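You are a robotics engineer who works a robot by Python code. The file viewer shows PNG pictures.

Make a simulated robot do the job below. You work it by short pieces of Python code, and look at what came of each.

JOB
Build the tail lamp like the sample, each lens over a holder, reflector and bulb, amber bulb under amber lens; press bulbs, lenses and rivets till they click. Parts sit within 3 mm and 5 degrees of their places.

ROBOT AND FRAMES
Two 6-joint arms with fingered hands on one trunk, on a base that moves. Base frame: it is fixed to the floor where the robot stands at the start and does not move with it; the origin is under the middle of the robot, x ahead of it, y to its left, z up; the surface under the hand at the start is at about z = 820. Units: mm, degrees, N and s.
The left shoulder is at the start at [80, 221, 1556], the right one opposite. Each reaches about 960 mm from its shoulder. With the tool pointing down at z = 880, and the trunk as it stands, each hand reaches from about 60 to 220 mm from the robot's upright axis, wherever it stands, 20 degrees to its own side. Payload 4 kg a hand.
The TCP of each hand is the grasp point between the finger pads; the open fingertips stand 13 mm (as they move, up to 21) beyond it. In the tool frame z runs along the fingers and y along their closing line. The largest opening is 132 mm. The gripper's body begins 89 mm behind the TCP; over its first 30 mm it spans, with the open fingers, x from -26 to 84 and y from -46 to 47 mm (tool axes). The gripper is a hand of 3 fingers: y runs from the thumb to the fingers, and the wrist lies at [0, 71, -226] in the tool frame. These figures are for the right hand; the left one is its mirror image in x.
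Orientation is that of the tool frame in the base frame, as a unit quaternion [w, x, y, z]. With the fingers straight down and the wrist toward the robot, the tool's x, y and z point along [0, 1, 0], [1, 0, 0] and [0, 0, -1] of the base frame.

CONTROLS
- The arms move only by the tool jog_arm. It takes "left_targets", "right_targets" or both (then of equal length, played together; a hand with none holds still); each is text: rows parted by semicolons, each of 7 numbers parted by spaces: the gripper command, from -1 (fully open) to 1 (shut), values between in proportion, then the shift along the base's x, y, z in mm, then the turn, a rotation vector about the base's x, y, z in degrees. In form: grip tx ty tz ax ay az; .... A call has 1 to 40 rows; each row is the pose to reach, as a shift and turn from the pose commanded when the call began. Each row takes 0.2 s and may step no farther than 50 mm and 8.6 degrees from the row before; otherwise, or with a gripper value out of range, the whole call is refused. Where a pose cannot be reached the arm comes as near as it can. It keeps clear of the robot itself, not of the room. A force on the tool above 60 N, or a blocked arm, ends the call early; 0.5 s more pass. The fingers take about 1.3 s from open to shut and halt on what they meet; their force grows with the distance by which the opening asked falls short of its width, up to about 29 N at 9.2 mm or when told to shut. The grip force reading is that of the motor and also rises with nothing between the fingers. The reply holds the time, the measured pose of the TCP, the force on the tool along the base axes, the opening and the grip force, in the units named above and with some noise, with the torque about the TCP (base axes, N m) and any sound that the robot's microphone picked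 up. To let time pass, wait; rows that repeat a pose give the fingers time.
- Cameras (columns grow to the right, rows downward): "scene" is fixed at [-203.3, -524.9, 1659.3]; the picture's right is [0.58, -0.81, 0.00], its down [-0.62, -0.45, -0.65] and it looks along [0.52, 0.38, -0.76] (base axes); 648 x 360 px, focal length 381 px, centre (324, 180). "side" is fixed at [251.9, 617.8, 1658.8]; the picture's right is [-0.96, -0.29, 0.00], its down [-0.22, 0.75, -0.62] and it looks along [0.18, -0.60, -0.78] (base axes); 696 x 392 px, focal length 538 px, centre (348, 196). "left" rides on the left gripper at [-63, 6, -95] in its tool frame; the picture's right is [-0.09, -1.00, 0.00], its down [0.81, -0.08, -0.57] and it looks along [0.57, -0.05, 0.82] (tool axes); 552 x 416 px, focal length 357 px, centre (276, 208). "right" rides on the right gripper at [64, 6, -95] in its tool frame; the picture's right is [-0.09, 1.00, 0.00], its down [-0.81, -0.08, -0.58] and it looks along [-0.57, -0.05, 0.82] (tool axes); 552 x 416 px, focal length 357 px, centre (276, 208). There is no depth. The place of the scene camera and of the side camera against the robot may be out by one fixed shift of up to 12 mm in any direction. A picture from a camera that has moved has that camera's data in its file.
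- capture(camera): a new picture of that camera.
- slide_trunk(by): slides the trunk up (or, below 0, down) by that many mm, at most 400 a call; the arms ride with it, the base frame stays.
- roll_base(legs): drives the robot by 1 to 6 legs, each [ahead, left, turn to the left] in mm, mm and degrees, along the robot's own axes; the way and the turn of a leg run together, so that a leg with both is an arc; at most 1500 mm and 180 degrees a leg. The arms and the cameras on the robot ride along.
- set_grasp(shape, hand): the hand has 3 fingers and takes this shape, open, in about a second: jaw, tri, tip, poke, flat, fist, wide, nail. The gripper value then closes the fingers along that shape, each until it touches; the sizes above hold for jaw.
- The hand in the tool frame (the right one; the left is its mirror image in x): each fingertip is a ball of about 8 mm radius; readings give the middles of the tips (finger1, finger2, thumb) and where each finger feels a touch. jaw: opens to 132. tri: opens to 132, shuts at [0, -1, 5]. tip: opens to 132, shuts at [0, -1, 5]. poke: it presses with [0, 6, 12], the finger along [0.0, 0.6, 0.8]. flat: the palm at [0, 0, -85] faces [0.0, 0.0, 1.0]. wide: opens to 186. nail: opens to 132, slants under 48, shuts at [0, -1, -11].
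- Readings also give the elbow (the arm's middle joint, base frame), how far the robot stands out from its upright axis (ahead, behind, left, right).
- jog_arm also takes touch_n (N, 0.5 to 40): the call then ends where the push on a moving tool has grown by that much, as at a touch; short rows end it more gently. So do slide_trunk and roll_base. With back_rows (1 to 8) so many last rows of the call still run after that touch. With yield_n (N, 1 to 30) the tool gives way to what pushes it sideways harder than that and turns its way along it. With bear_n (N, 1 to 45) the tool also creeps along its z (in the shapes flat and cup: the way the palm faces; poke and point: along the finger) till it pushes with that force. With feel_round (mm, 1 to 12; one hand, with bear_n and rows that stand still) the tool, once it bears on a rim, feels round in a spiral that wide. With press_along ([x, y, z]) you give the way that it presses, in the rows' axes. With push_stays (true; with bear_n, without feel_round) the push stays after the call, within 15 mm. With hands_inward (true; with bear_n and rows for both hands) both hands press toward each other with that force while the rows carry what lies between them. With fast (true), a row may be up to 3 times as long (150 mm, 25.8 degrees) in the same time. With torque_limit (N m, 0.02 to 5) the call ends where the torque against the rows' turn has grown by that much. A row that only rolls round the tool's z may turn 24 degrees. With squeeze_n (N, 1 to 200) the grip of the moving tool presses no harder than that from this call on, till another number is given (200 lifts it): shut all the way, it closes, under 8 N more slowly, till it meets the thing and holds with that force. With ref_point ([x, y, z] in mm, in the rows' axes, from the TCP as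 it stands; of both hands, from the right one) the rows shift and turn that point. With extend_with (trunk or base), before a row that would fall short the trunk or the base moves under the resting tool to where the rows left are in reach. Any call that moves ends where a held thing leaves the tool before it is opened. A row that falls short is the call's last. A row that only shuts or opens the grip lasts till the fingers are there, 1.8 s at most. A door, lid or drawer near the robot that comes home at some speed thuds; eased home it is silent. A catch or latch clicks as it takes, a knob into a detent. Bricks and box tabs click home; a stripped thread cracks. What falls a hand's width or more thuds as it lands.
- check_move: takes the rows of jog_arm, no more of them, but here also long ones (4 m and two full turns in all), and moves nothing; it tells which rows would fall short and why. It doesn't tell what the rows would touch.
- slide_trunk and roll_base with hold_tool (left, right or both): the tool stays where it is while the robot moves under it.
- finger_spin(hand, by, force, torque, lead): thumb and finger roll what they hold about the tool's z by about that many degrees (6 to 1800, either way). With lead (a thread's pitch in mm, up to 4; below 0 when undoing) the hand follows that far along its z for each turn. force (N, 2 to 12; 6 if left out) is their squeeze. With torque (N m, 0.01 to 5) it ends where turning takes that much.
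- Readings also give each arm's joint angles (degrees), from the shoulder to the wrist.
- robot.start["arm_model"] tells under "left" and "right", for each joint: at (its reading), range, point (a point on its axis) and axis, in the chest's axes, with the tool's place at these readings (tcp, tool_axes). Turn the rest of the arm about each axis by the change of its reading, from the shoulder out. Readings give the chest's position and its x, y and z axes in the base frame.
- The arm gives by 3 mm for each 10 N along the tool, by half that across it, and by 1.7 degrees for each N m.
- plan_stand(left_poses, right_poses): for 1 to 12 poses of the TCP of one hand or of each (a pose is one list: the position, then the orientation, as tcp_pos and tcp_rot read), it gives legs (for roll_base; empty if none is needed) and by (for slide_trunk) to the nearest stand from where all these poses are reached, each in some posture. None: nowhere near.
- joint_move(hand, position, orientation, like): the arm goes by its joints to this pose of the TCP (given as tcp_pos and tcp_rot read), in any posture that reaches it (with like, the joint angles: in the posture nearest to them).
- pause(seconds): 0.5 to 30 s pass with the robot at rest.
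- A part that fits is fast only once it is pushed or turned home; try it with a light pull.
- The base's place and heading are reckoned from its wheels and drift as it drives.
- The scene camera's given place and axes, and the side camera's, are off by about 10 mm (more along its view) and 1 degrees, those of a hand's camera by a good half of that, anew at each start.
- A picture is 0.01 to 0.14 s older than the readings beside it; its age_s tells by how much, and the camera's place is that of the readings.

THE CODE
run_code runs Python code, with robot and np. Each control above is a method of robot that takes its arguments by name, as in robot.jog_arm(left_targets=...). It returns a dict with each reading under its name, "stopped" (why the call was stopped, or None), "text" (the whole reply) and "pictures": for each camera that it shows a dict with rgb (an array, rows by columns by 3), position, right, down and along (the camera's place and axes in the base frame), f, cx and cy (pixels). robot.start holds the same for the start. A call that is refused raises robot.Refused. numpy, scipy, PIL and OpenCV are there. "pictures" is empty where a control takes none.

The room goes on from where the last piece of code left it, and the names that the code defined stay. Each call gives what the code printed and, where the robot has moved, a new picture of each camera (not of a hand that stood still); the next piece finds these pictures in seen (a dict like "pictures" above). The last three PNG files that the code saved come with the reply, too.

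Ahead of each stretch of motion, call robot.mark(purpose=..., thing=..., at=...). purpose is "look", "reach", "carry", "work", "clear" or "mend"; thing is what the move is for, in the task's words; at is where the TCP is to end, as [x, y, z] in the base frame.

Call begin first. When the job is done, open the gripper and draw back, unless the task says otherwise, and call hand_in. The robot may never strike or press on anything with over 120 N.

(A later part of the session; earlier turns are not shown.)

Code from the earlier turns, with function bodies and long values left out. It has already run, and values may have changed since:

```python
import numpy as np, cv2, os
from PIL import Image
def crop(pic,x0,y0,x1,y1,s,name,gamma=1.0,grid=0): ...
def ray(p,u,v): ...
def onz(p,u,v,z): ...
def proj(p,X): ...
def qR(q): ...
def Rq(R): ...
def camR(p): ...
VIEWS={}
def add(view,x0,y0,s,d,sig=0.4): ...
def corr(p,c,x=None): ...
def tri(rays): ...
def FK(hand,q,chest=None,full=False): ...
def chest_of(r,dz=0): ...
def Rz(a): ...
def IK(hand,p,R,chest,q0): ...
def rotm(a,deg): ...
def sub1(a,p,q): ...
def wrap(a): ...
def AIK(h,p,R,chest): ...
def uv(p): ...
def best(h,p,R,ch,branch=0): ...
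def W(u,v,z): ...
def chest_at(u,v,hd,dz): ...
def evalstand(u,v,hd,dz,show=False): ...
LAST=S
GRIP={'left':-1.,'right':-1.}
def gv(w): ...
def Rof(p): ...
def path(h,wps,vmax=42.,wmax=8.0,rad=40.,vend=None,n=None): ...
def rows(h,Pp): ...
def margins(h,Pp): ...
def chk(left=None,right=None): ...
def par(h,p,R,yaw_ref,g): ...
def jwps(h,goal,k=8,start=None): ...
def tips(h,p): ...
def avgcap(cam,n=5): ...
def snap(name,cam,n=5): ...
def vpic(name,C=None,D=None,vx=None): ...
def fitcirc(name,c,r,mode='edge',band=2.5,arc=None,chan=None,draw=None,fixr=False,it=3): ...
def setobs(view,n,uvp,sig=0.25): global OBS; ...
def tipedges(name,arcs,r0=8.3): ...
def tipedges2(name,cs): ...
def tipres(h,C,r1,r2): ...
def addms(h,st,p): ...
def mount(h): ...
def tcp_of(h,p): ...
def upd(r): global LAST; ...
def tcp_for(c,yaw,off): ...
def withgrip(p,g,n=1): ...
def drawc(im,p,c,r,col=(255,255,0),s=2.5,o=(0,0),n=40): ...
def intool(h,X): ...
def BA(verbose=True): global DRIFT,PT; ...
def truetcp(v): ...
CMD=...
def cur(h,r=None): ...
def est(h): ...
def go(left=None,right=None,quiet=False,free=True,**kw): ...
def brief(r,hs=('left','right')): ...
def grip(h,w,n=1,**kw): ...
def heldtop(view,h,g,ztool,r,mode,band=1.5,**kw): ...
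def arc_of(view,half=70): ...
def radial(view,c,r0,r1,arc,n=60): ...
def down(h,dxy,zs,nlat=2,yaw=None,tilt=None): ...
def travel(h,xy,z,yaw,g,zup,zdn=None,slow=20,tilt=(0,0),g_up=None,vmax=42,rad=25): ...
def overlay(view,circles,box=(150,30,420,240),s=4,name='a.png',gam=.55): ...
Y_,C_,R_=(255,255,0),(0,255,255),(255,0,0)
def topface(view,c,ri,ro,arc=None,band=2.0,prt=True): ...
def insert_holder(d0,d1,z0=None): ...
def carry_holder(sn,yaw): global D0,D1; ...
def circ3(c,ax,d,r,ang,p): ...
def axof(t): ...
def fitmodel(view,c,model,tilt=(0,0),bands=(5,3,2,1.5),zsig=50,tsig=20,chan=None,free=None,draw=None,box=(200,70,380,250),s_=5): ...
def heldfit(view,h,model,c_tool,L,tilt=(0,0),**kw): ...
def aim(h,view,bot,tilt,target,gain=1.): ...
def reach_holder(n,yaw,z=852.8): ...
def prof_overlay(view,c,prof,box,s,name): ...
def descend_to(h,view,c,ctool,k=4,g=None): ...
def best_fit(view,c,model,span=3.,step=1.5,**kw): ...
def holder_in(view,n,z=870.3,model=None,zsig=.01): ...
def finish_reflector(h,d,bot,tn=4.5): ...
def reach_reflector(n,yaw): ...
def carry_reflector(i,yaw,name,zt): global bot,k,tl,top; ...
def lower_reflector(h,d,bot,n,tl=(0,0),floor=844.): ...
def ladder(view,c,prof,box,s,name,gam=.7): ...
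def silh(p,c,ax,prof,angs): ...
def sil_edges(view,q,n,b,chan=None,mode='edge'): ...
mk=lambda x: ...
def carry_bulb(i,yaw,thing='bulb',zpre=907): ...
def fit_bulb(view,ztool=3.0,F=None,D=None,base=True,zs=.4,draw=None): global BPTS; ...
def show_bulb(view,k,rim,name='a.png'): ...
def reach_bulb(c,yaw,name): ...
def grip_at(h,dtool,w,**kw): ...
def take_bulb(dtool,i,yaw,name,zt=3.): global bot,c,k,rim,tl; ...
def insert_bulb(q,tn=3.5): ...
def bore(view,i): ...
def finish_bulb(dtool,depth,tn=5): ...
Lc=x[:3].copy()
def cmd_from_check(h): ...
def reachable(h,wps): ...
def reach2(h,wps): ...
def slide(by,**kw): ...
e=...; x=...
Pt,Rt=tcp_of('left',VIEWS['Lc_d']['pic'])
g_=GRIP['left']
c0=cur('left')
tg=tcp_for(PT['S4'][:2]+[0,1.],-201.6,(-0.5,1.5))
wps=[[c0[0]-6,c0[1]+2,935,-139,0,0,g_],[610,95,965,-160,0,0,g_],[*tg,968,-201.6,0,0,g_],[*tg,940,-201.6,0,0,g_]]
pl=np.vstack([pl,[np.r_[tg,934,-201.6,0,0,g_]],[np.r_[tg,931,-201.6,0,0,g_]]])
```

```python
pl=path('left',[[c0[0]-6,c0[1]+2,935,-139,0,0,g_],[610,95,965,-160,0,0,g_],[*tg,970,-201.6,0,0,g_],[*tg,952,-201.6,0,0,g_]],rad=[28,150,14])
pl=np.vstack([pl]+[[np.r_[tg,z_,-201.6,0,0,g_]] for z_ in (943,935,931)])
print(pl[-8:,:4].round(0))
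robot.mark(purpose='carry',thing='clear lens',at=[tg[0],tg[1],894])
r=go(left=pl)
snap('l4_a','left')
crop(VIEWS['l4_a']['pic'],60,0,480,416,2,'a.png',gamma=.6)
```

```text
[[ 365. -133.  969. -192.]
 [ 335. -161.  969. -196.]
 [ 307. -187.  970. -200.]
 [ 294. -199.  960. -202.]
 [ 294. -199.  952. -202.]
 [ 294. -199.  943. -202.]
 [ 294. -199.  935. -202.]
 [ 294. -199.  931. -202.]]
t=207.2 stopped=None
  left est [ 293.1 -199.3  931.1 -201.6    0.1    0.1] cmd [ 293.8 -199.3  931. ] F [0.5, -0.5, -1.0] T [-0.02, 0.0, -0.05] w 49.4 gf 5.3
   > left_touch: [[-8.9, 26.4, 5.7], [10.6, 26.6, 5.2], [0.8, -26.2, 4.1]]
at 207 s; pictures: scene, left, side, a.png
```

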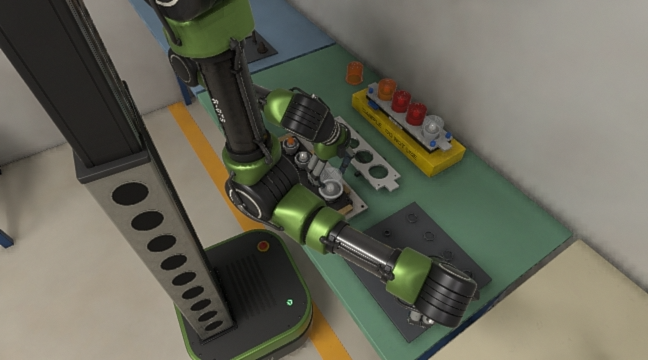

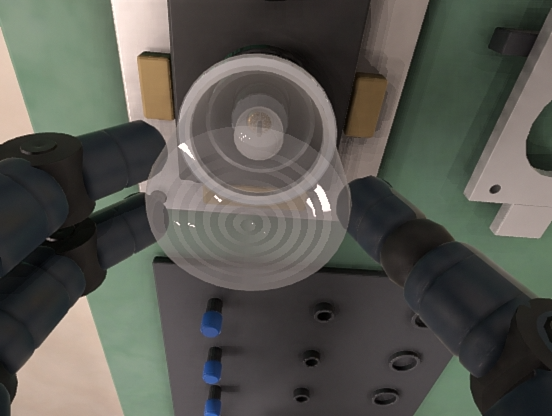

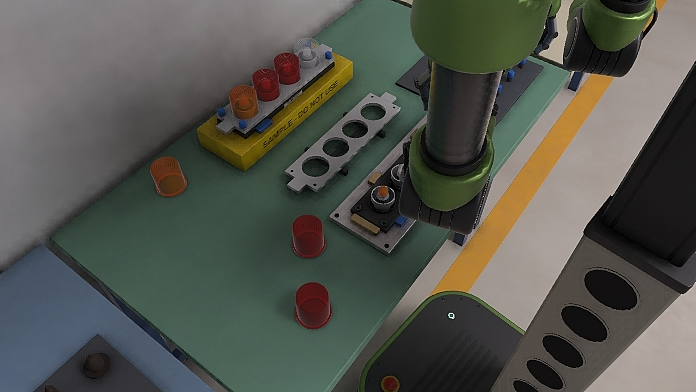

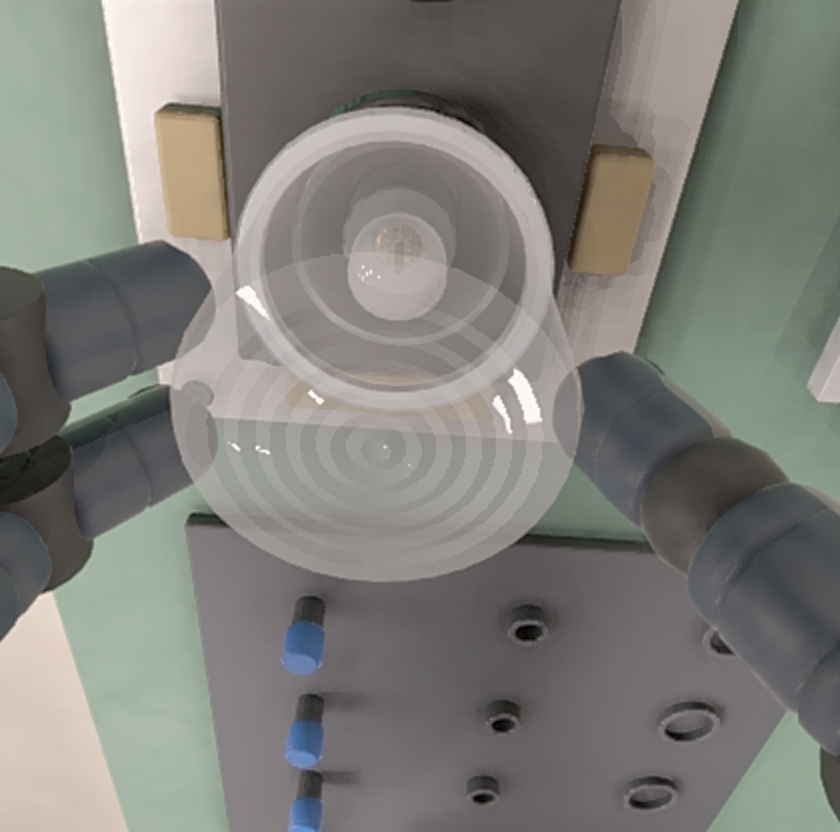

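```python
# learn the top outline of the lens from the pictures where it stood on the table
for v in ('Lc_b','Lc_c'):
    x,e=best_fit(v,np.r_[Lc[:2],825.3],[[0,30.75,(100,260),'inbright'],[0,25.8,(90,270),'indark']],span=1.5,step=1.5,tsig=.01,zsig=.01)
    y,e2=fitmodel(v,x[:3],[[-53,27.0,(80,280),'inbright']],free=[(0,0),(0,1)],bands=(4,2,1.5),draw='b.png',box=(140,20,380,310),s_=3)
    print(v,x[:3].round(2),y[5:].round(2),e2)
S=PT['S4']+[0,1,0]
overlay('l4_a',[(np.r_[S[:2],851.5],25.2,Y_),(np.r_[S[:2],872.3],22.4,C_),(PT['F2'],3,R_),(PT['B4'],3,R_),(PT['H4'],3.6,R_),(PT['H3'],3.6,R_)],box=(130,20,400,230),s=4,gam=.6)
```

```text
Lc_b [873.06 166.26 825.3 ] [-51.93  27.19] 0.2022040195742843
Lc_c [873.02 166.09 825.3 ] [-52.62  26.97] 0.2163532309826826
at 207 s; pictures: b.png, a.png
```

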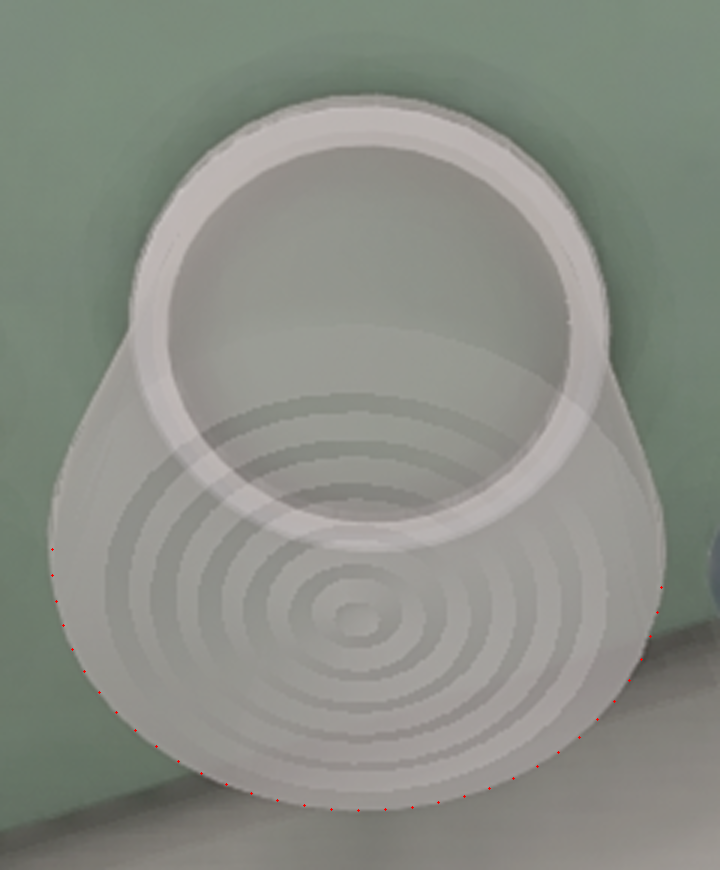

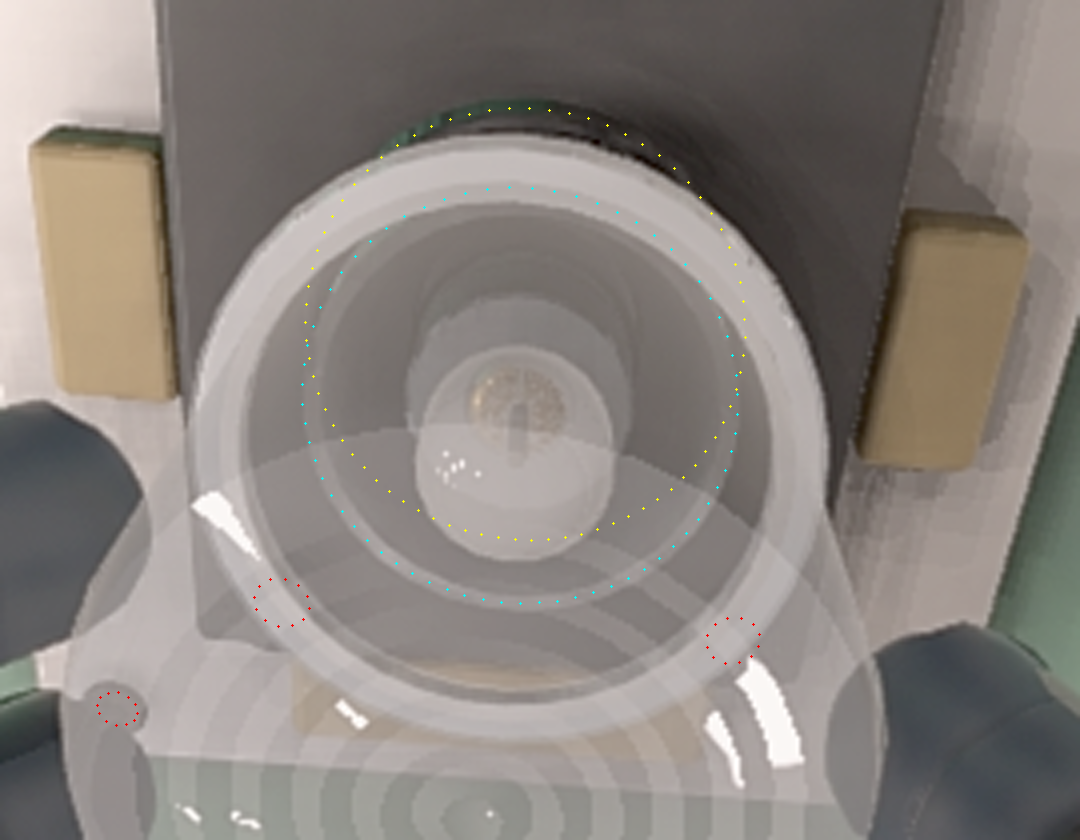

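```python
LF=[[0,30.75,(100,260),'inbright'],[0,25.8,(90,270),'indark']]
for v in ('Lc_b','Lc_c','Lc_d'):
    x,e=best_fit(v,np.r_[Lc[:2],825.3],LF,span=1.5,step=1.5,tsig=.01,zsig=.01)
    y,e2=fitmodel(v,x[:3],[[3,30.75,(-50,50),'inbright']],free=[(0,0)],bands=(2,1.5,1.5))
    y2,e3=fitmodel(v,x[:3],[[3,25.8,(-50,50),'indark']],free=[(0,0)],bands=(3,2,1.5))
    print(v,y[5:].round(2),round(e2,2),y2[5:].round(2),round(e3,2))
LH=[[0,30.75,(130,230),'inbright'],[3.2,30.75,(-70,70),'inbright'],[0,25.8,(110,250),'indark'],[-52.5,27.0,(115,245),'edge']]
for v in ('Lc_c','Lc_d','l4_a'):
    top,bot,tl=heldfit(v,'left',LH,(0,1,46),3.2,draw='b.png',box=(140,20,380,310),s_=4,bands=(4,3,2,1.5))
RM=[[0,21.6,(70,290),'ridge']]
rim,e=best_fit('l4_a',np.r_[S[:2],872.6],RM,span=1.5,step=1.5,tsig=.01,zsig=.01);print(rim[:3].round(2),e)
rim2,e=fitmodel('l4_a',rim[:3],RM,bands=(2,1.5),tsig=.01,draw='a.png',box=(170,40,350,210),s_=5);print(rim2[:3].round(2),e)
```

```text
Lc_b [4.42] 0.12 [1.92] 0.1
Lc_c [5.32] 0.2 [2.36] 0.2
Lc_d [2.36] 0.1 [0.02] 0.2
Lc_c top [872.61 166.42 825.91] tilt [-0.3  0.2] bottom [872.62 166.41 822.71] | tool top [ 0.22 -1.23 46.25] bottom [ 0.24 -1.24 49.45] err 0.18
Lc_d top [871.32 166.86 824.94] tilt [-0.5 -0.2] bottom [871.35 166.87 821.74] | tool top [-0.24  1.59 45.82] bottom [-0.23  1.56 49.02] err 0.12
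l4_a top [ 291.63 -199.68  884.59] tilt [-0.1  1.3] bottom [ 291.64 -199.75  881.39] | tool top [ 1.11  1.06 46.26] bottom [ 1.17  1.01 49.46] err 0.19
[ 293.4  -198.95  872.6 ] 0.19269218552973766
[ 293.39 -198.94  872.53] 0.13844613552663565
at 207 s; pictures: b.png, a.png
```

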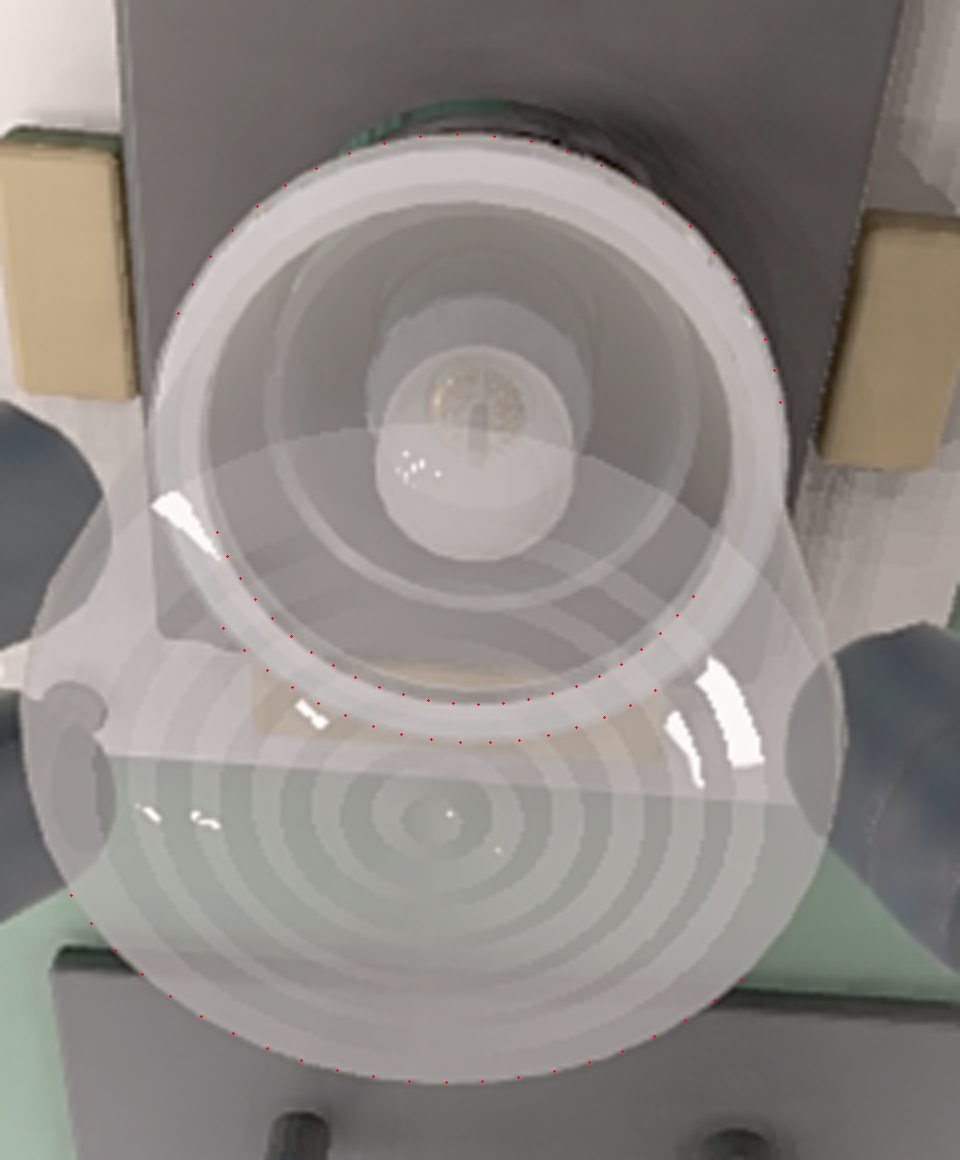

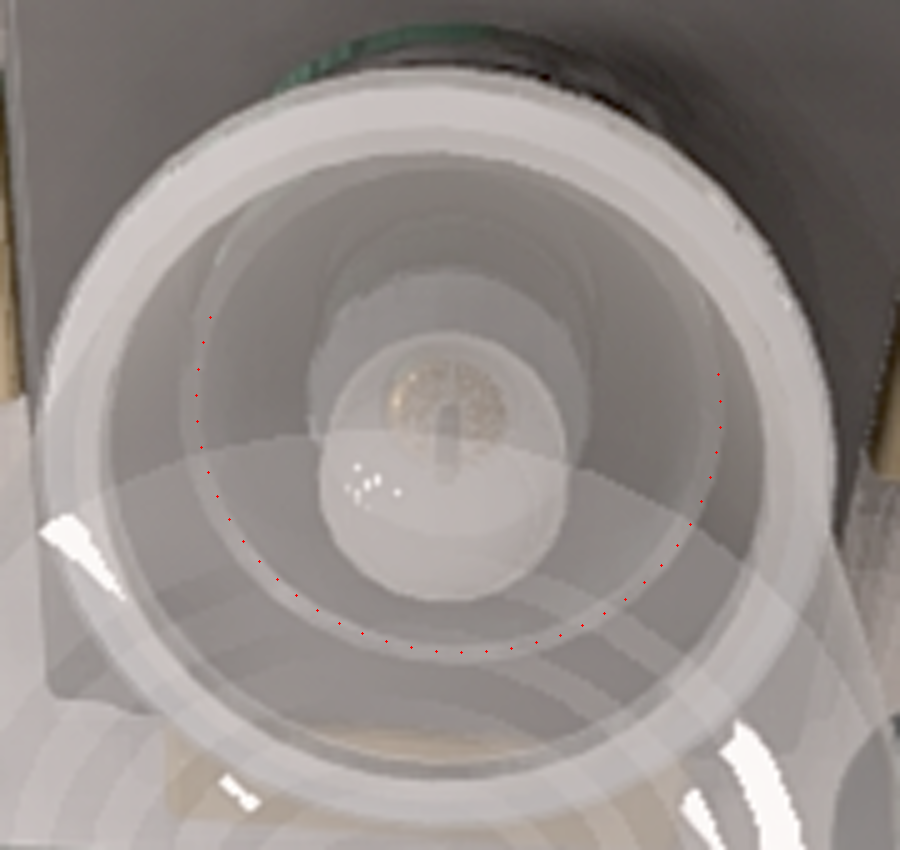

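```python
ring,e=fitmodel('l4_a',np.r_[rim2[:2],844.],[[0,25.2,(-28,28),'indark']],bands=(3,2,1.5),tsig=.01,zsig=.01);print('ring foot',ring[:3].round(2),e)
def lower(h,view,bot,tilt,target,zs,nlat=2,gain=1.):
    """rows that bring the held part's bottom point to the target xy, plumb, then through the heights zs (of that point)"""
    c0=cur(h); q0=aim(h,view,bot,tilt,np.r_[target[:2],bot[2]],gain); out=[]
    for i,z in enumerate(zs):
        f=min(1,(i+1)/nlat); q=c0+(q0-c0)*f; q[2]+=z-bot[2]; out.append(q)
    return np.array(out)
pl=lower('left','l4_a',bot,(0.1,1.1),rim2,[877,872.5,867.5,862.5,858,855,853,851.5,850,848.5,847,845.5,844,843],nlat=2)
print(pl[[0,1,-1]].round(2))
r=go(left=pl,touch_n=4,free=False)
snap('l4_b','left')
top,bot,tl=heldfit('l4_b','left',LH,(1,1,46),3.2,draw='b.png',box=(140,20,380,310),s_=3,bands=(4,3,2,1.5))
```

```text
ring foot [ 292.75 -198.74  844.  ] 0.21134159761538532
[[ 294.66 -199.35  926.65 -201.6     0.57   -0.02    0.28]
 [ 295.49 -199.42  922.15 -201.6     1.12   -0.07    0.28]
 [ 295.49 -199.42  892.65 -201.6     1.12   -0.07    0.28]]
t=209.5 stopped=stopped in row 9 (left hand): the force on the tool changed by as much as was asked; the commanded pose now lies on the row's line, as far along as the tool got
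  left est [ 294.8 -200.6  903.  -201.7    1.2   -0.1] cmd [ 294.8 -200.6  903. ] F [-1.4, -0.1, -0.7] T [0.0, -0.02, 0.0] w 49.7 gf 4.8
   > left_touch: [[-9.1, 26.5, 5.8], [10.9, 27.1, 5.7], [0.7, -27.2, 4.6]]
   > stopped in row 9 (left hand): the force on the tool changed by as much as was asked; the commanded pose now lies on the row's line, as far along as the tool got
l4_b top [ 293.36 -199.07  858.98] tilt [1.8 3. ] bottom [ 293.27 -199.23  855.78] | tool top [ 0.23  1.31 43.87] bottom [ 0.48  1.32 47.06] err 0.22
at 210 s; pictures: scene, left, side, b.png
```

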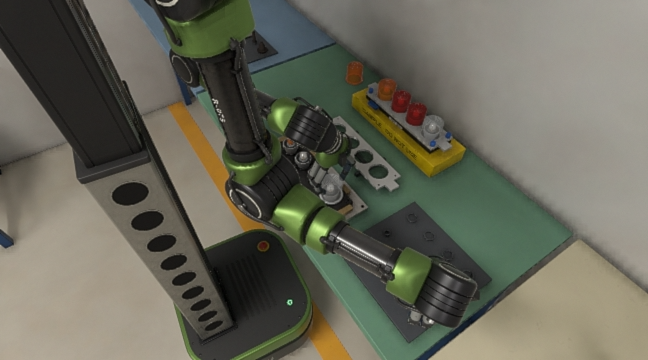

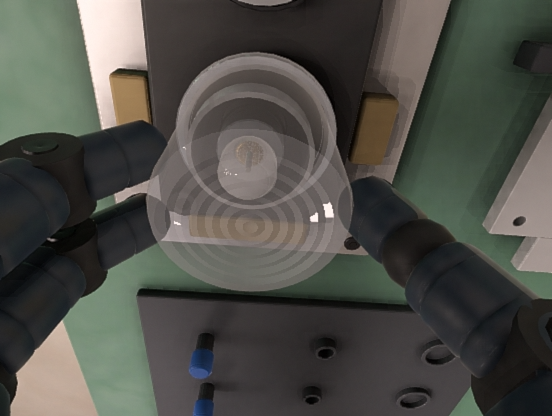

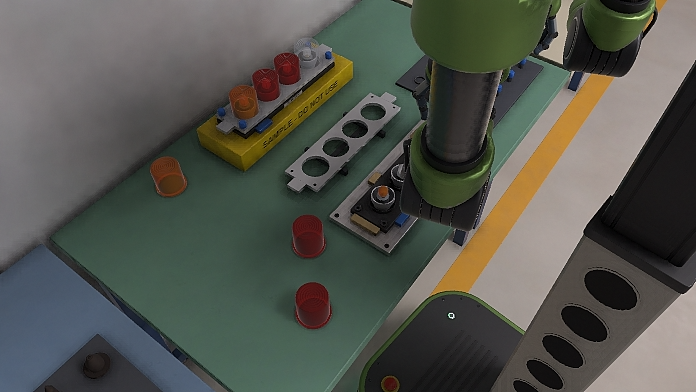

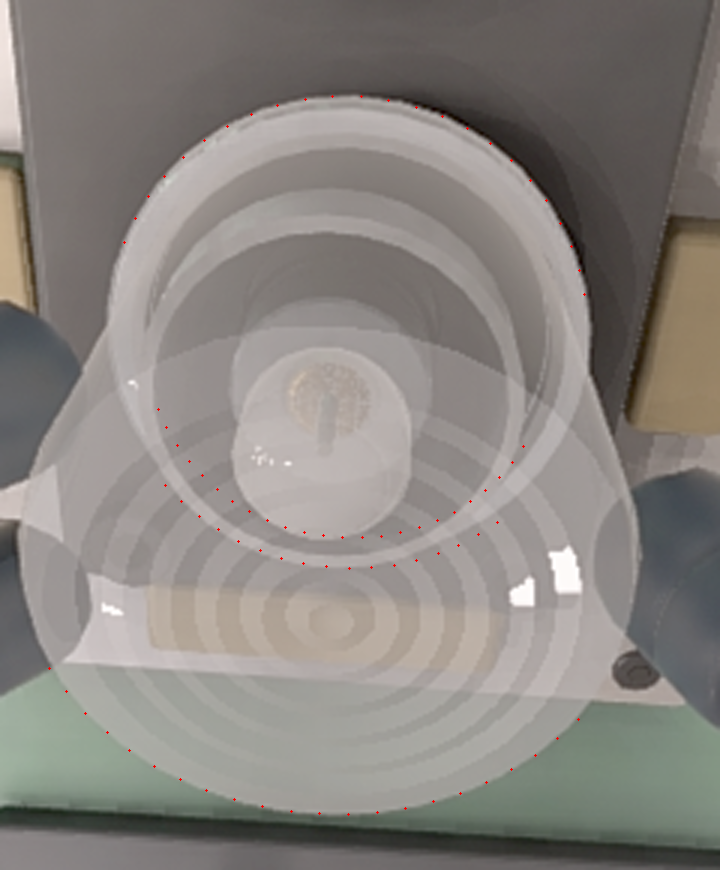

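```python
LH2=[[3.2,30.75,(-70,70),'inbright'],[-52.5,27.0,(115,245),'edge'],[-52.5,27.0,(-50,50),'inbright']]
for v in ('Lc_c','Lc_d','l4_a','l4_b'):
    top,bot,tl=heldfit(v,'left',LH2,(1,1,46.2),3.2,draw='b.png',box=(140,20,380,310),s_=3,bands=(3,2,1.5),zsig=.5)
RM2=[[0,20.6,(-75,75),'indark'],[0,22.4,(-45,45),'edge']]
rim,e=best_fit('l4_b',np.r_[rim2[:2],872.6],RM,span=1.5,step=1.5,tsig=.01,zsig=.01);print(rim[:3].round(2),e)
rim,e=best_fit('l4_b',np.r_[rim2[:2],872.6],RM2[:1],span=1.5,step=1.5,tsig=.01,zsig=.01);print(rim[:3].round(2),e)
rim3,e=fitmodel('l4_b',rim[:3],RM2[:1]+[[0,21.6,(70,290),'ridge']],bands=(2,1.5),tsig=.01,draw='a.png',box=(170,40,350,220),s_=5);print(rim3[:3].round(2),e)
Pt,Rt=tcp_of('left',VIEWS['l4_b']['pic']);print(Pt.round(2),LAST['left_tcp_pos'])
print(cmd_from_check('left'))
im=VIEWS['l4_b']['pic']['rgb'][40:220,170:350].astype(float);im=np.clip((im-35)*2.2,0,255).astype(np.uint8)
Image.fromarray(cv2.resize(im,None,fx=5,fy=5,interpolation=cv2.INTER_CUBIC)).save('c.png')
```

```text
Lc_c top [872.64 166.13 825.45] tilt [-0.3 -1.2] bottom [872.66 166.2  822.25] | tool top [ 0.45 -1.05 46.7 ] bottom [ 0.41 -1.11 49.9 ] err 0.46
Lc_d top [871.36 166.84 824.59] tilt [ 0.1 -0.9] bottom [871.36 166.89 821.39] | tool top [-0.21  1.58 46.17] bottom [-0.25  1.55 49.37] err 0.15
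l4_a top [ 291.64 -199.73  884.3 ] tilt [-0.4  0.7] bottom [ 291.67 -199.76  881.1 ] | tool top [ 1.14  1.04 46.55] bottom [ 1.16  1.   49.75] err 0.19
l4_b top [ 293.24 -199.26  857.3 ] tilt [ 0.6 -0.4] bottom [ 293.2  -199.24  854.1 ] | tool top [ 0.49  1.35 45.54] bottom [ 0.55  1.37 48.74] err 0.18
[ 292.62 -198.27  872.6 ] 0.32645126496129484
[ 291.88 -198.56  872.6 ] 0.10574890090613695
[ 292.05 -198.27  873.85] 0.18522032559800597
[ 294.63 -200.26  902.83] [295.1, -201.2, 903.2]
every row is in reach
left fingertips at the last pose, as now bent (base frame): [[270.0, -177.0, 899.0], [260.0, -199.0, 898.0], [326.0, -212.0, 899.0]]
[ 295.44 -199.78  903.5 ]
at 210 s; pictures: scene, side, b.png, a.png, c.png
```

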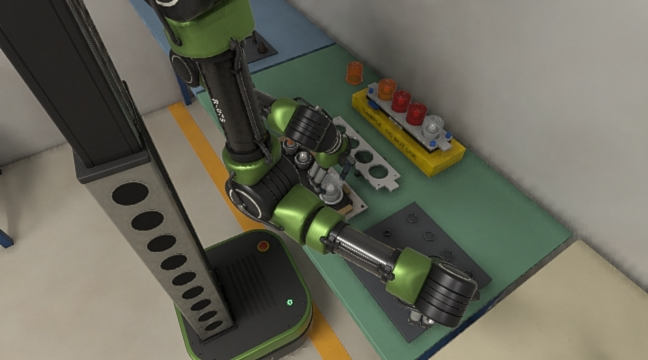

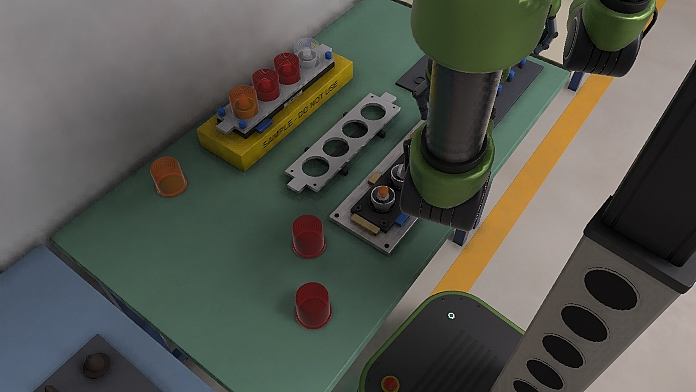

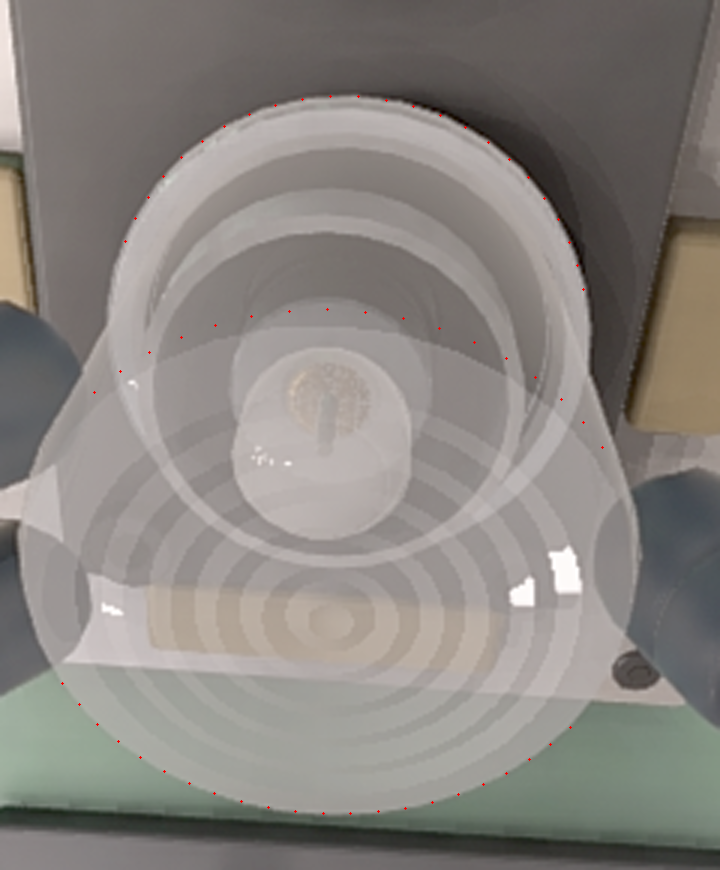

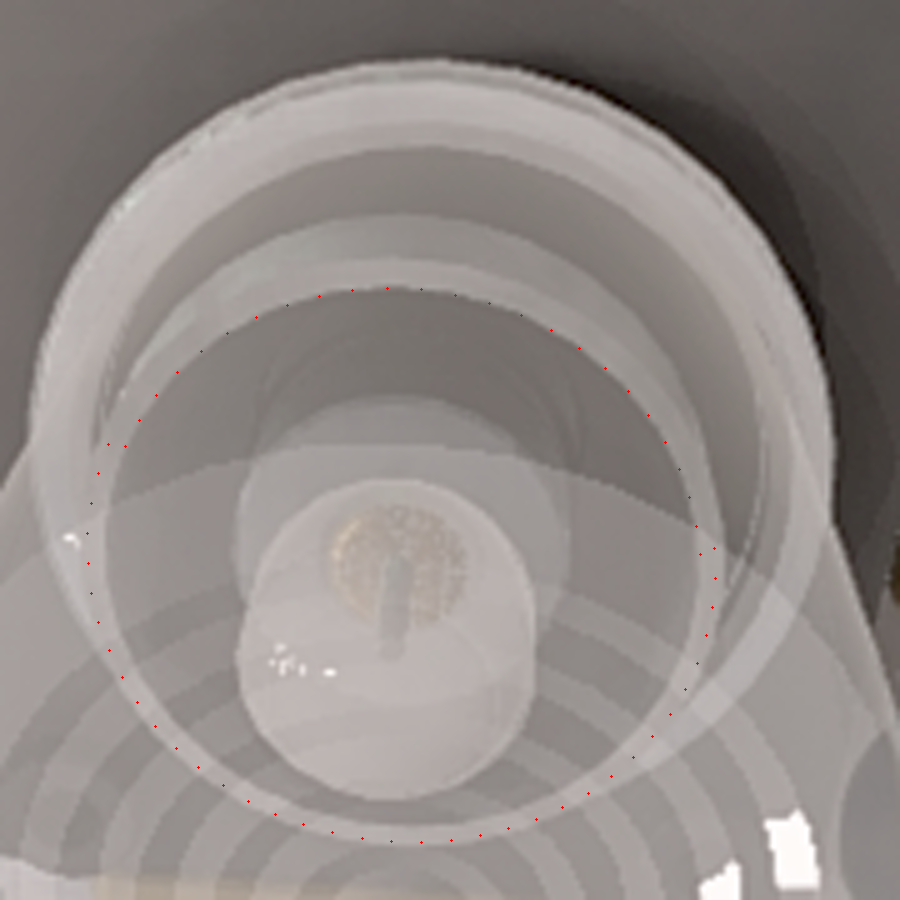

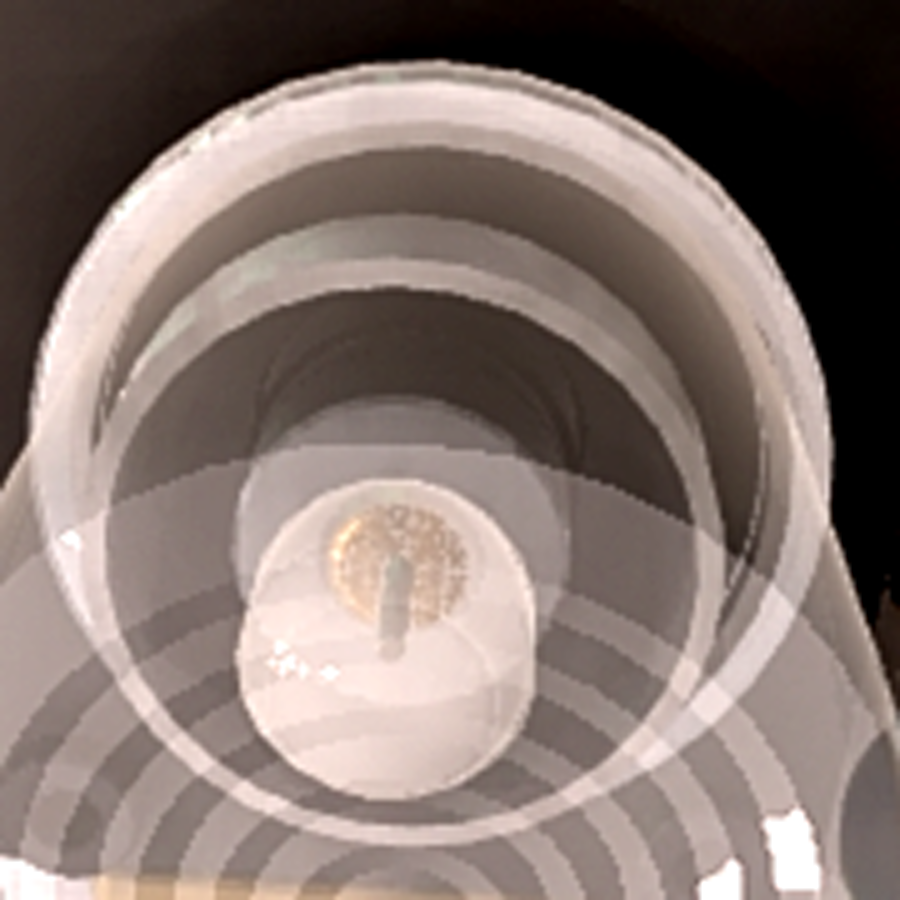

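```python
p=vpic('l4_b')
k_,e=fitmodel('l4_b',PT['F1'],[[0,3.6,(0,360),'indark']],bands=(5,3,2),tsig=.01,zsig=.01);print('F1 seen - PT',(k_[:3]-PT['F1']).round(2),e)
k_,e=best_fit('l4_a',PT['F2'],[[0,3.6,(0,360),'indark']],tsig=.01,zsig=.01);print('F2 seen - PT (a)',(k_[:3]-PT['F2']).round(2),e)
print('rim - S4',(rim3[:2]-PT['S4'][:2]).round(2),(rim2[:2]-PT['S4'][:2]).round(2))
im=VIEWS['l4_b']['pic']['rgb'][40:220,170:350].astype(float);im=np.clip((im-35)*2.2,0,255).astype(np.uint8)
I=cv2.resize(im,None,fx=6,fy=6,interpolation=cv2.INTER_CUBIC)
for c_,r_,col in ((np.r_[rim3[:2],852.5],25.2,Y_),(np.r_[bot[:2],bot[2]],25.8,R_),(np.r_[bot[:2],bot[2]+3.2],25.8,C_)):
    drawc(I,p,c_,r_,col,s=6,o=(170,40),n=60)
Image.fromarray(I).save('c.png')
```

```text
F1 seen - PT [-1.74 -0.45  0.  ] 0.6228600156979721
F2 seen - PT (a) [ 4.7  -2.19  0.  ] 0.41248974051748266
rim - S4 [-0.8  1. ] [0.54 0.32]
at 210 s; pictures: c.png
```

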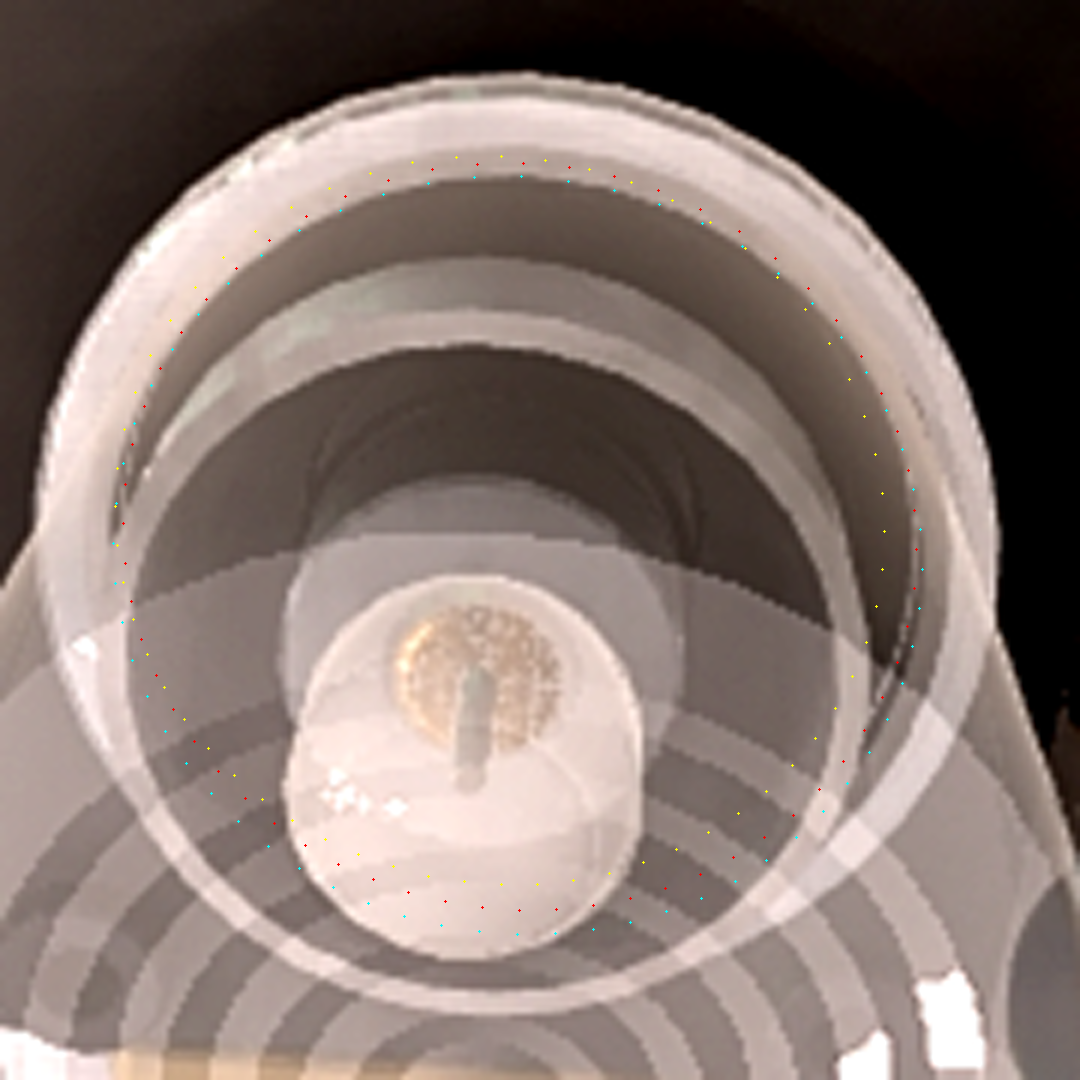

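```python
print(list(VIEWS)[-40:])
snap('l4_c','left',12)
def enh(view,box,s,lo,gain,circles=(),name=None):
    x0,y0,x1,y1=box
    im=VIEWS[view]['pic']['rgb'][y0:y1,x0:x1].astype(float);im=np.clip((im-lo)*gain,0,255).astype(np.uint8)
    I=cv2.resize(im,None,fx=s,fy=s,interpolation=cv2.INTER_CUBIC)
    for c_,r_,col in circles: drawc(I,vpic(view),c_,r_,col,s=s,o=(x0,y0),n=int(max(16,r_*3)))
    if name: Image.fromarray(I).save(name)
    return I
Image.fromarray(np.hstack([enh('l4_c',(170,70,220,170),10,40,2.4),enh('l4_c',(295,70,345,170),10,40,2.4)])).save('a.png')
# earlier views in which S4 is near and large
for v in list(VIEWS)[-40:]:
    if VIEWS[v]['cam'] in ('left','right'):
        p=vpic(v);q=proj(p,np.r_[PT['S4'][:2],851.5]);d=(np.r_[PT['S4'][:2],851.5]-p['position'])@p['along']
        if 40<q[0]<510 and 30<q[1]<390 and d>0: print(v,q.round(0),round(d))
```

```text
['right4', 'sc', 'right5', 'right6', 'right7', 'right8', 'right9', 'right10', 'right11', 'right12', 'g', 'right13', 'right14', 'right15', 'right16', 'left4', 'left5', 'left6', 'preR2', 'left7', 'left8', 'preR3', 'left9', 'left10', 'left11', 'preLc', 'right17', 'right18', 'right19', 'right20', 'right21', 'right22', 'right23', 'right24', 'right25', 'Lc_b', 'Lc_c', 'Lc_d', 'l4_a', 'l4_b']
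right12 [285. 157.] 115
g [290. 129.] 130
right14 [283. 110.] 147
right15 [284. 149.] 120
left5 [238. 251.] 182
left6 [237. 312.] 157
left7 [220. 340.] 221
left8 [216. 388.] 194
right25 [287. 122.] 143
l4_a [262. 108.] 165
l4_b [256. 134.] 142
l4_c [256. 134.] 142
at 210 s; pictures: a.png
```

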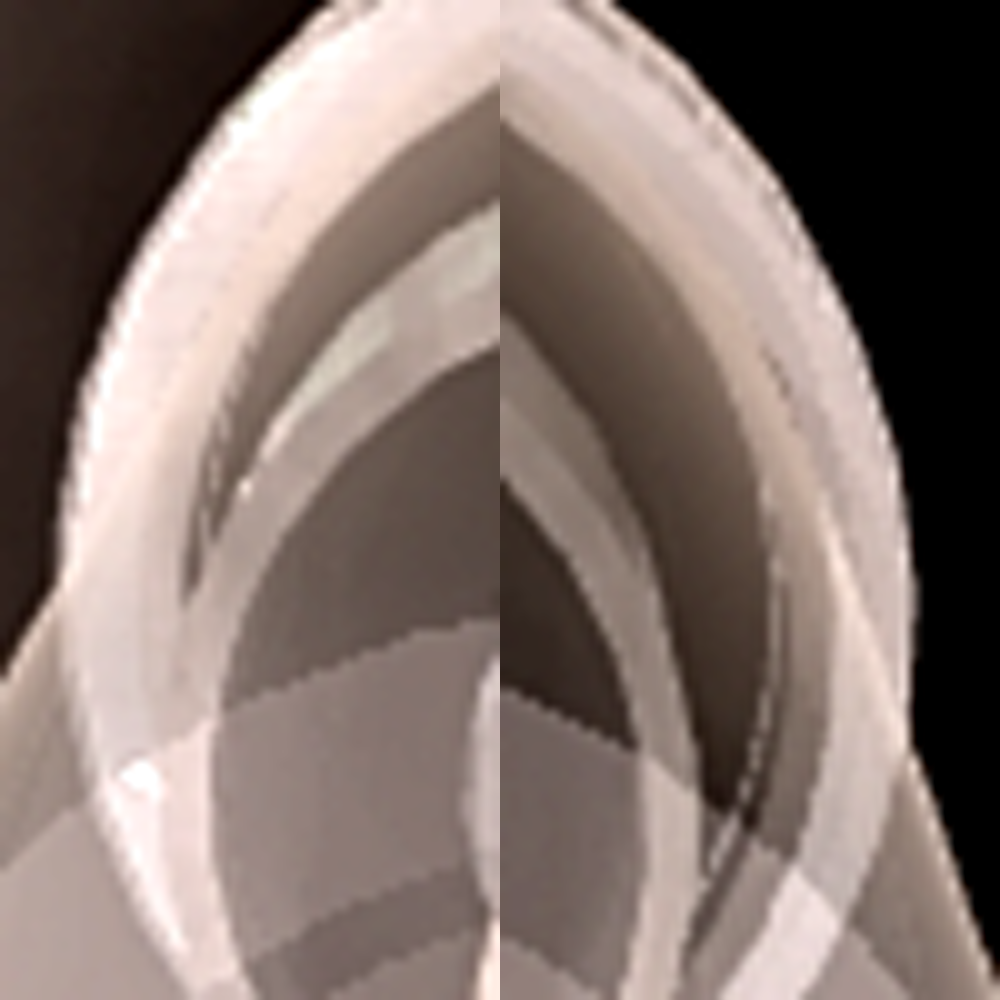

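```python
Image.fromarray(np.hstack([enh('l4_a',(170,70,220,170),10,40,2.4),enh('l4_a',(295,70,345,170),10,40,2.4)])).save('a.png')
out=[]
for v in ('right25','left6'):
    p=vpic(v)
    k_,e=best_fit(v,np.r_[PT['S4'][:2],872.8],[[0,21.5,(-100,100),'ridge']],tsig=.01,zsig=.01)
    q=proj(p,np.r_[k_[:2],858]).astype(int);box=(q[0]-85,max(0,q[1]-85),q[0]+85,max(0,q[1]-85)+160)
    x0,y0,x1,y1=box;im=cv2.resize((255*(VIEWS[v]['pic']['rgb'][y0:y1,x0:x1]/255.)**.5).astype(np.uint8),None,fx=6,fy=6,interpolation=cv2.INTER_CUBIC)
    for c_,r_,col in ((k_[:3],22.4,C_),(np.r_[k_[:2],851.5],25.2,Y_),(np.r_[k_[:2],844],25.2,R_)): drawc(im,p,c_,r_,col,s=6,o=(x0,y0),n=50)
    print(v,k_[:3].round(2),e);out.append(im)
Image.fromarray(out[0]).save('b.png');Image.fromarray(out[1]).save('c.png')
```

```text
right25 [ 295.06 -202.09  872.8 ] 0.267832561834504
left6 [ 291.39 -195.27  872.8 ] 0.3242391966069775
at 210 s; pictures: a.png, b.png, c.png
```

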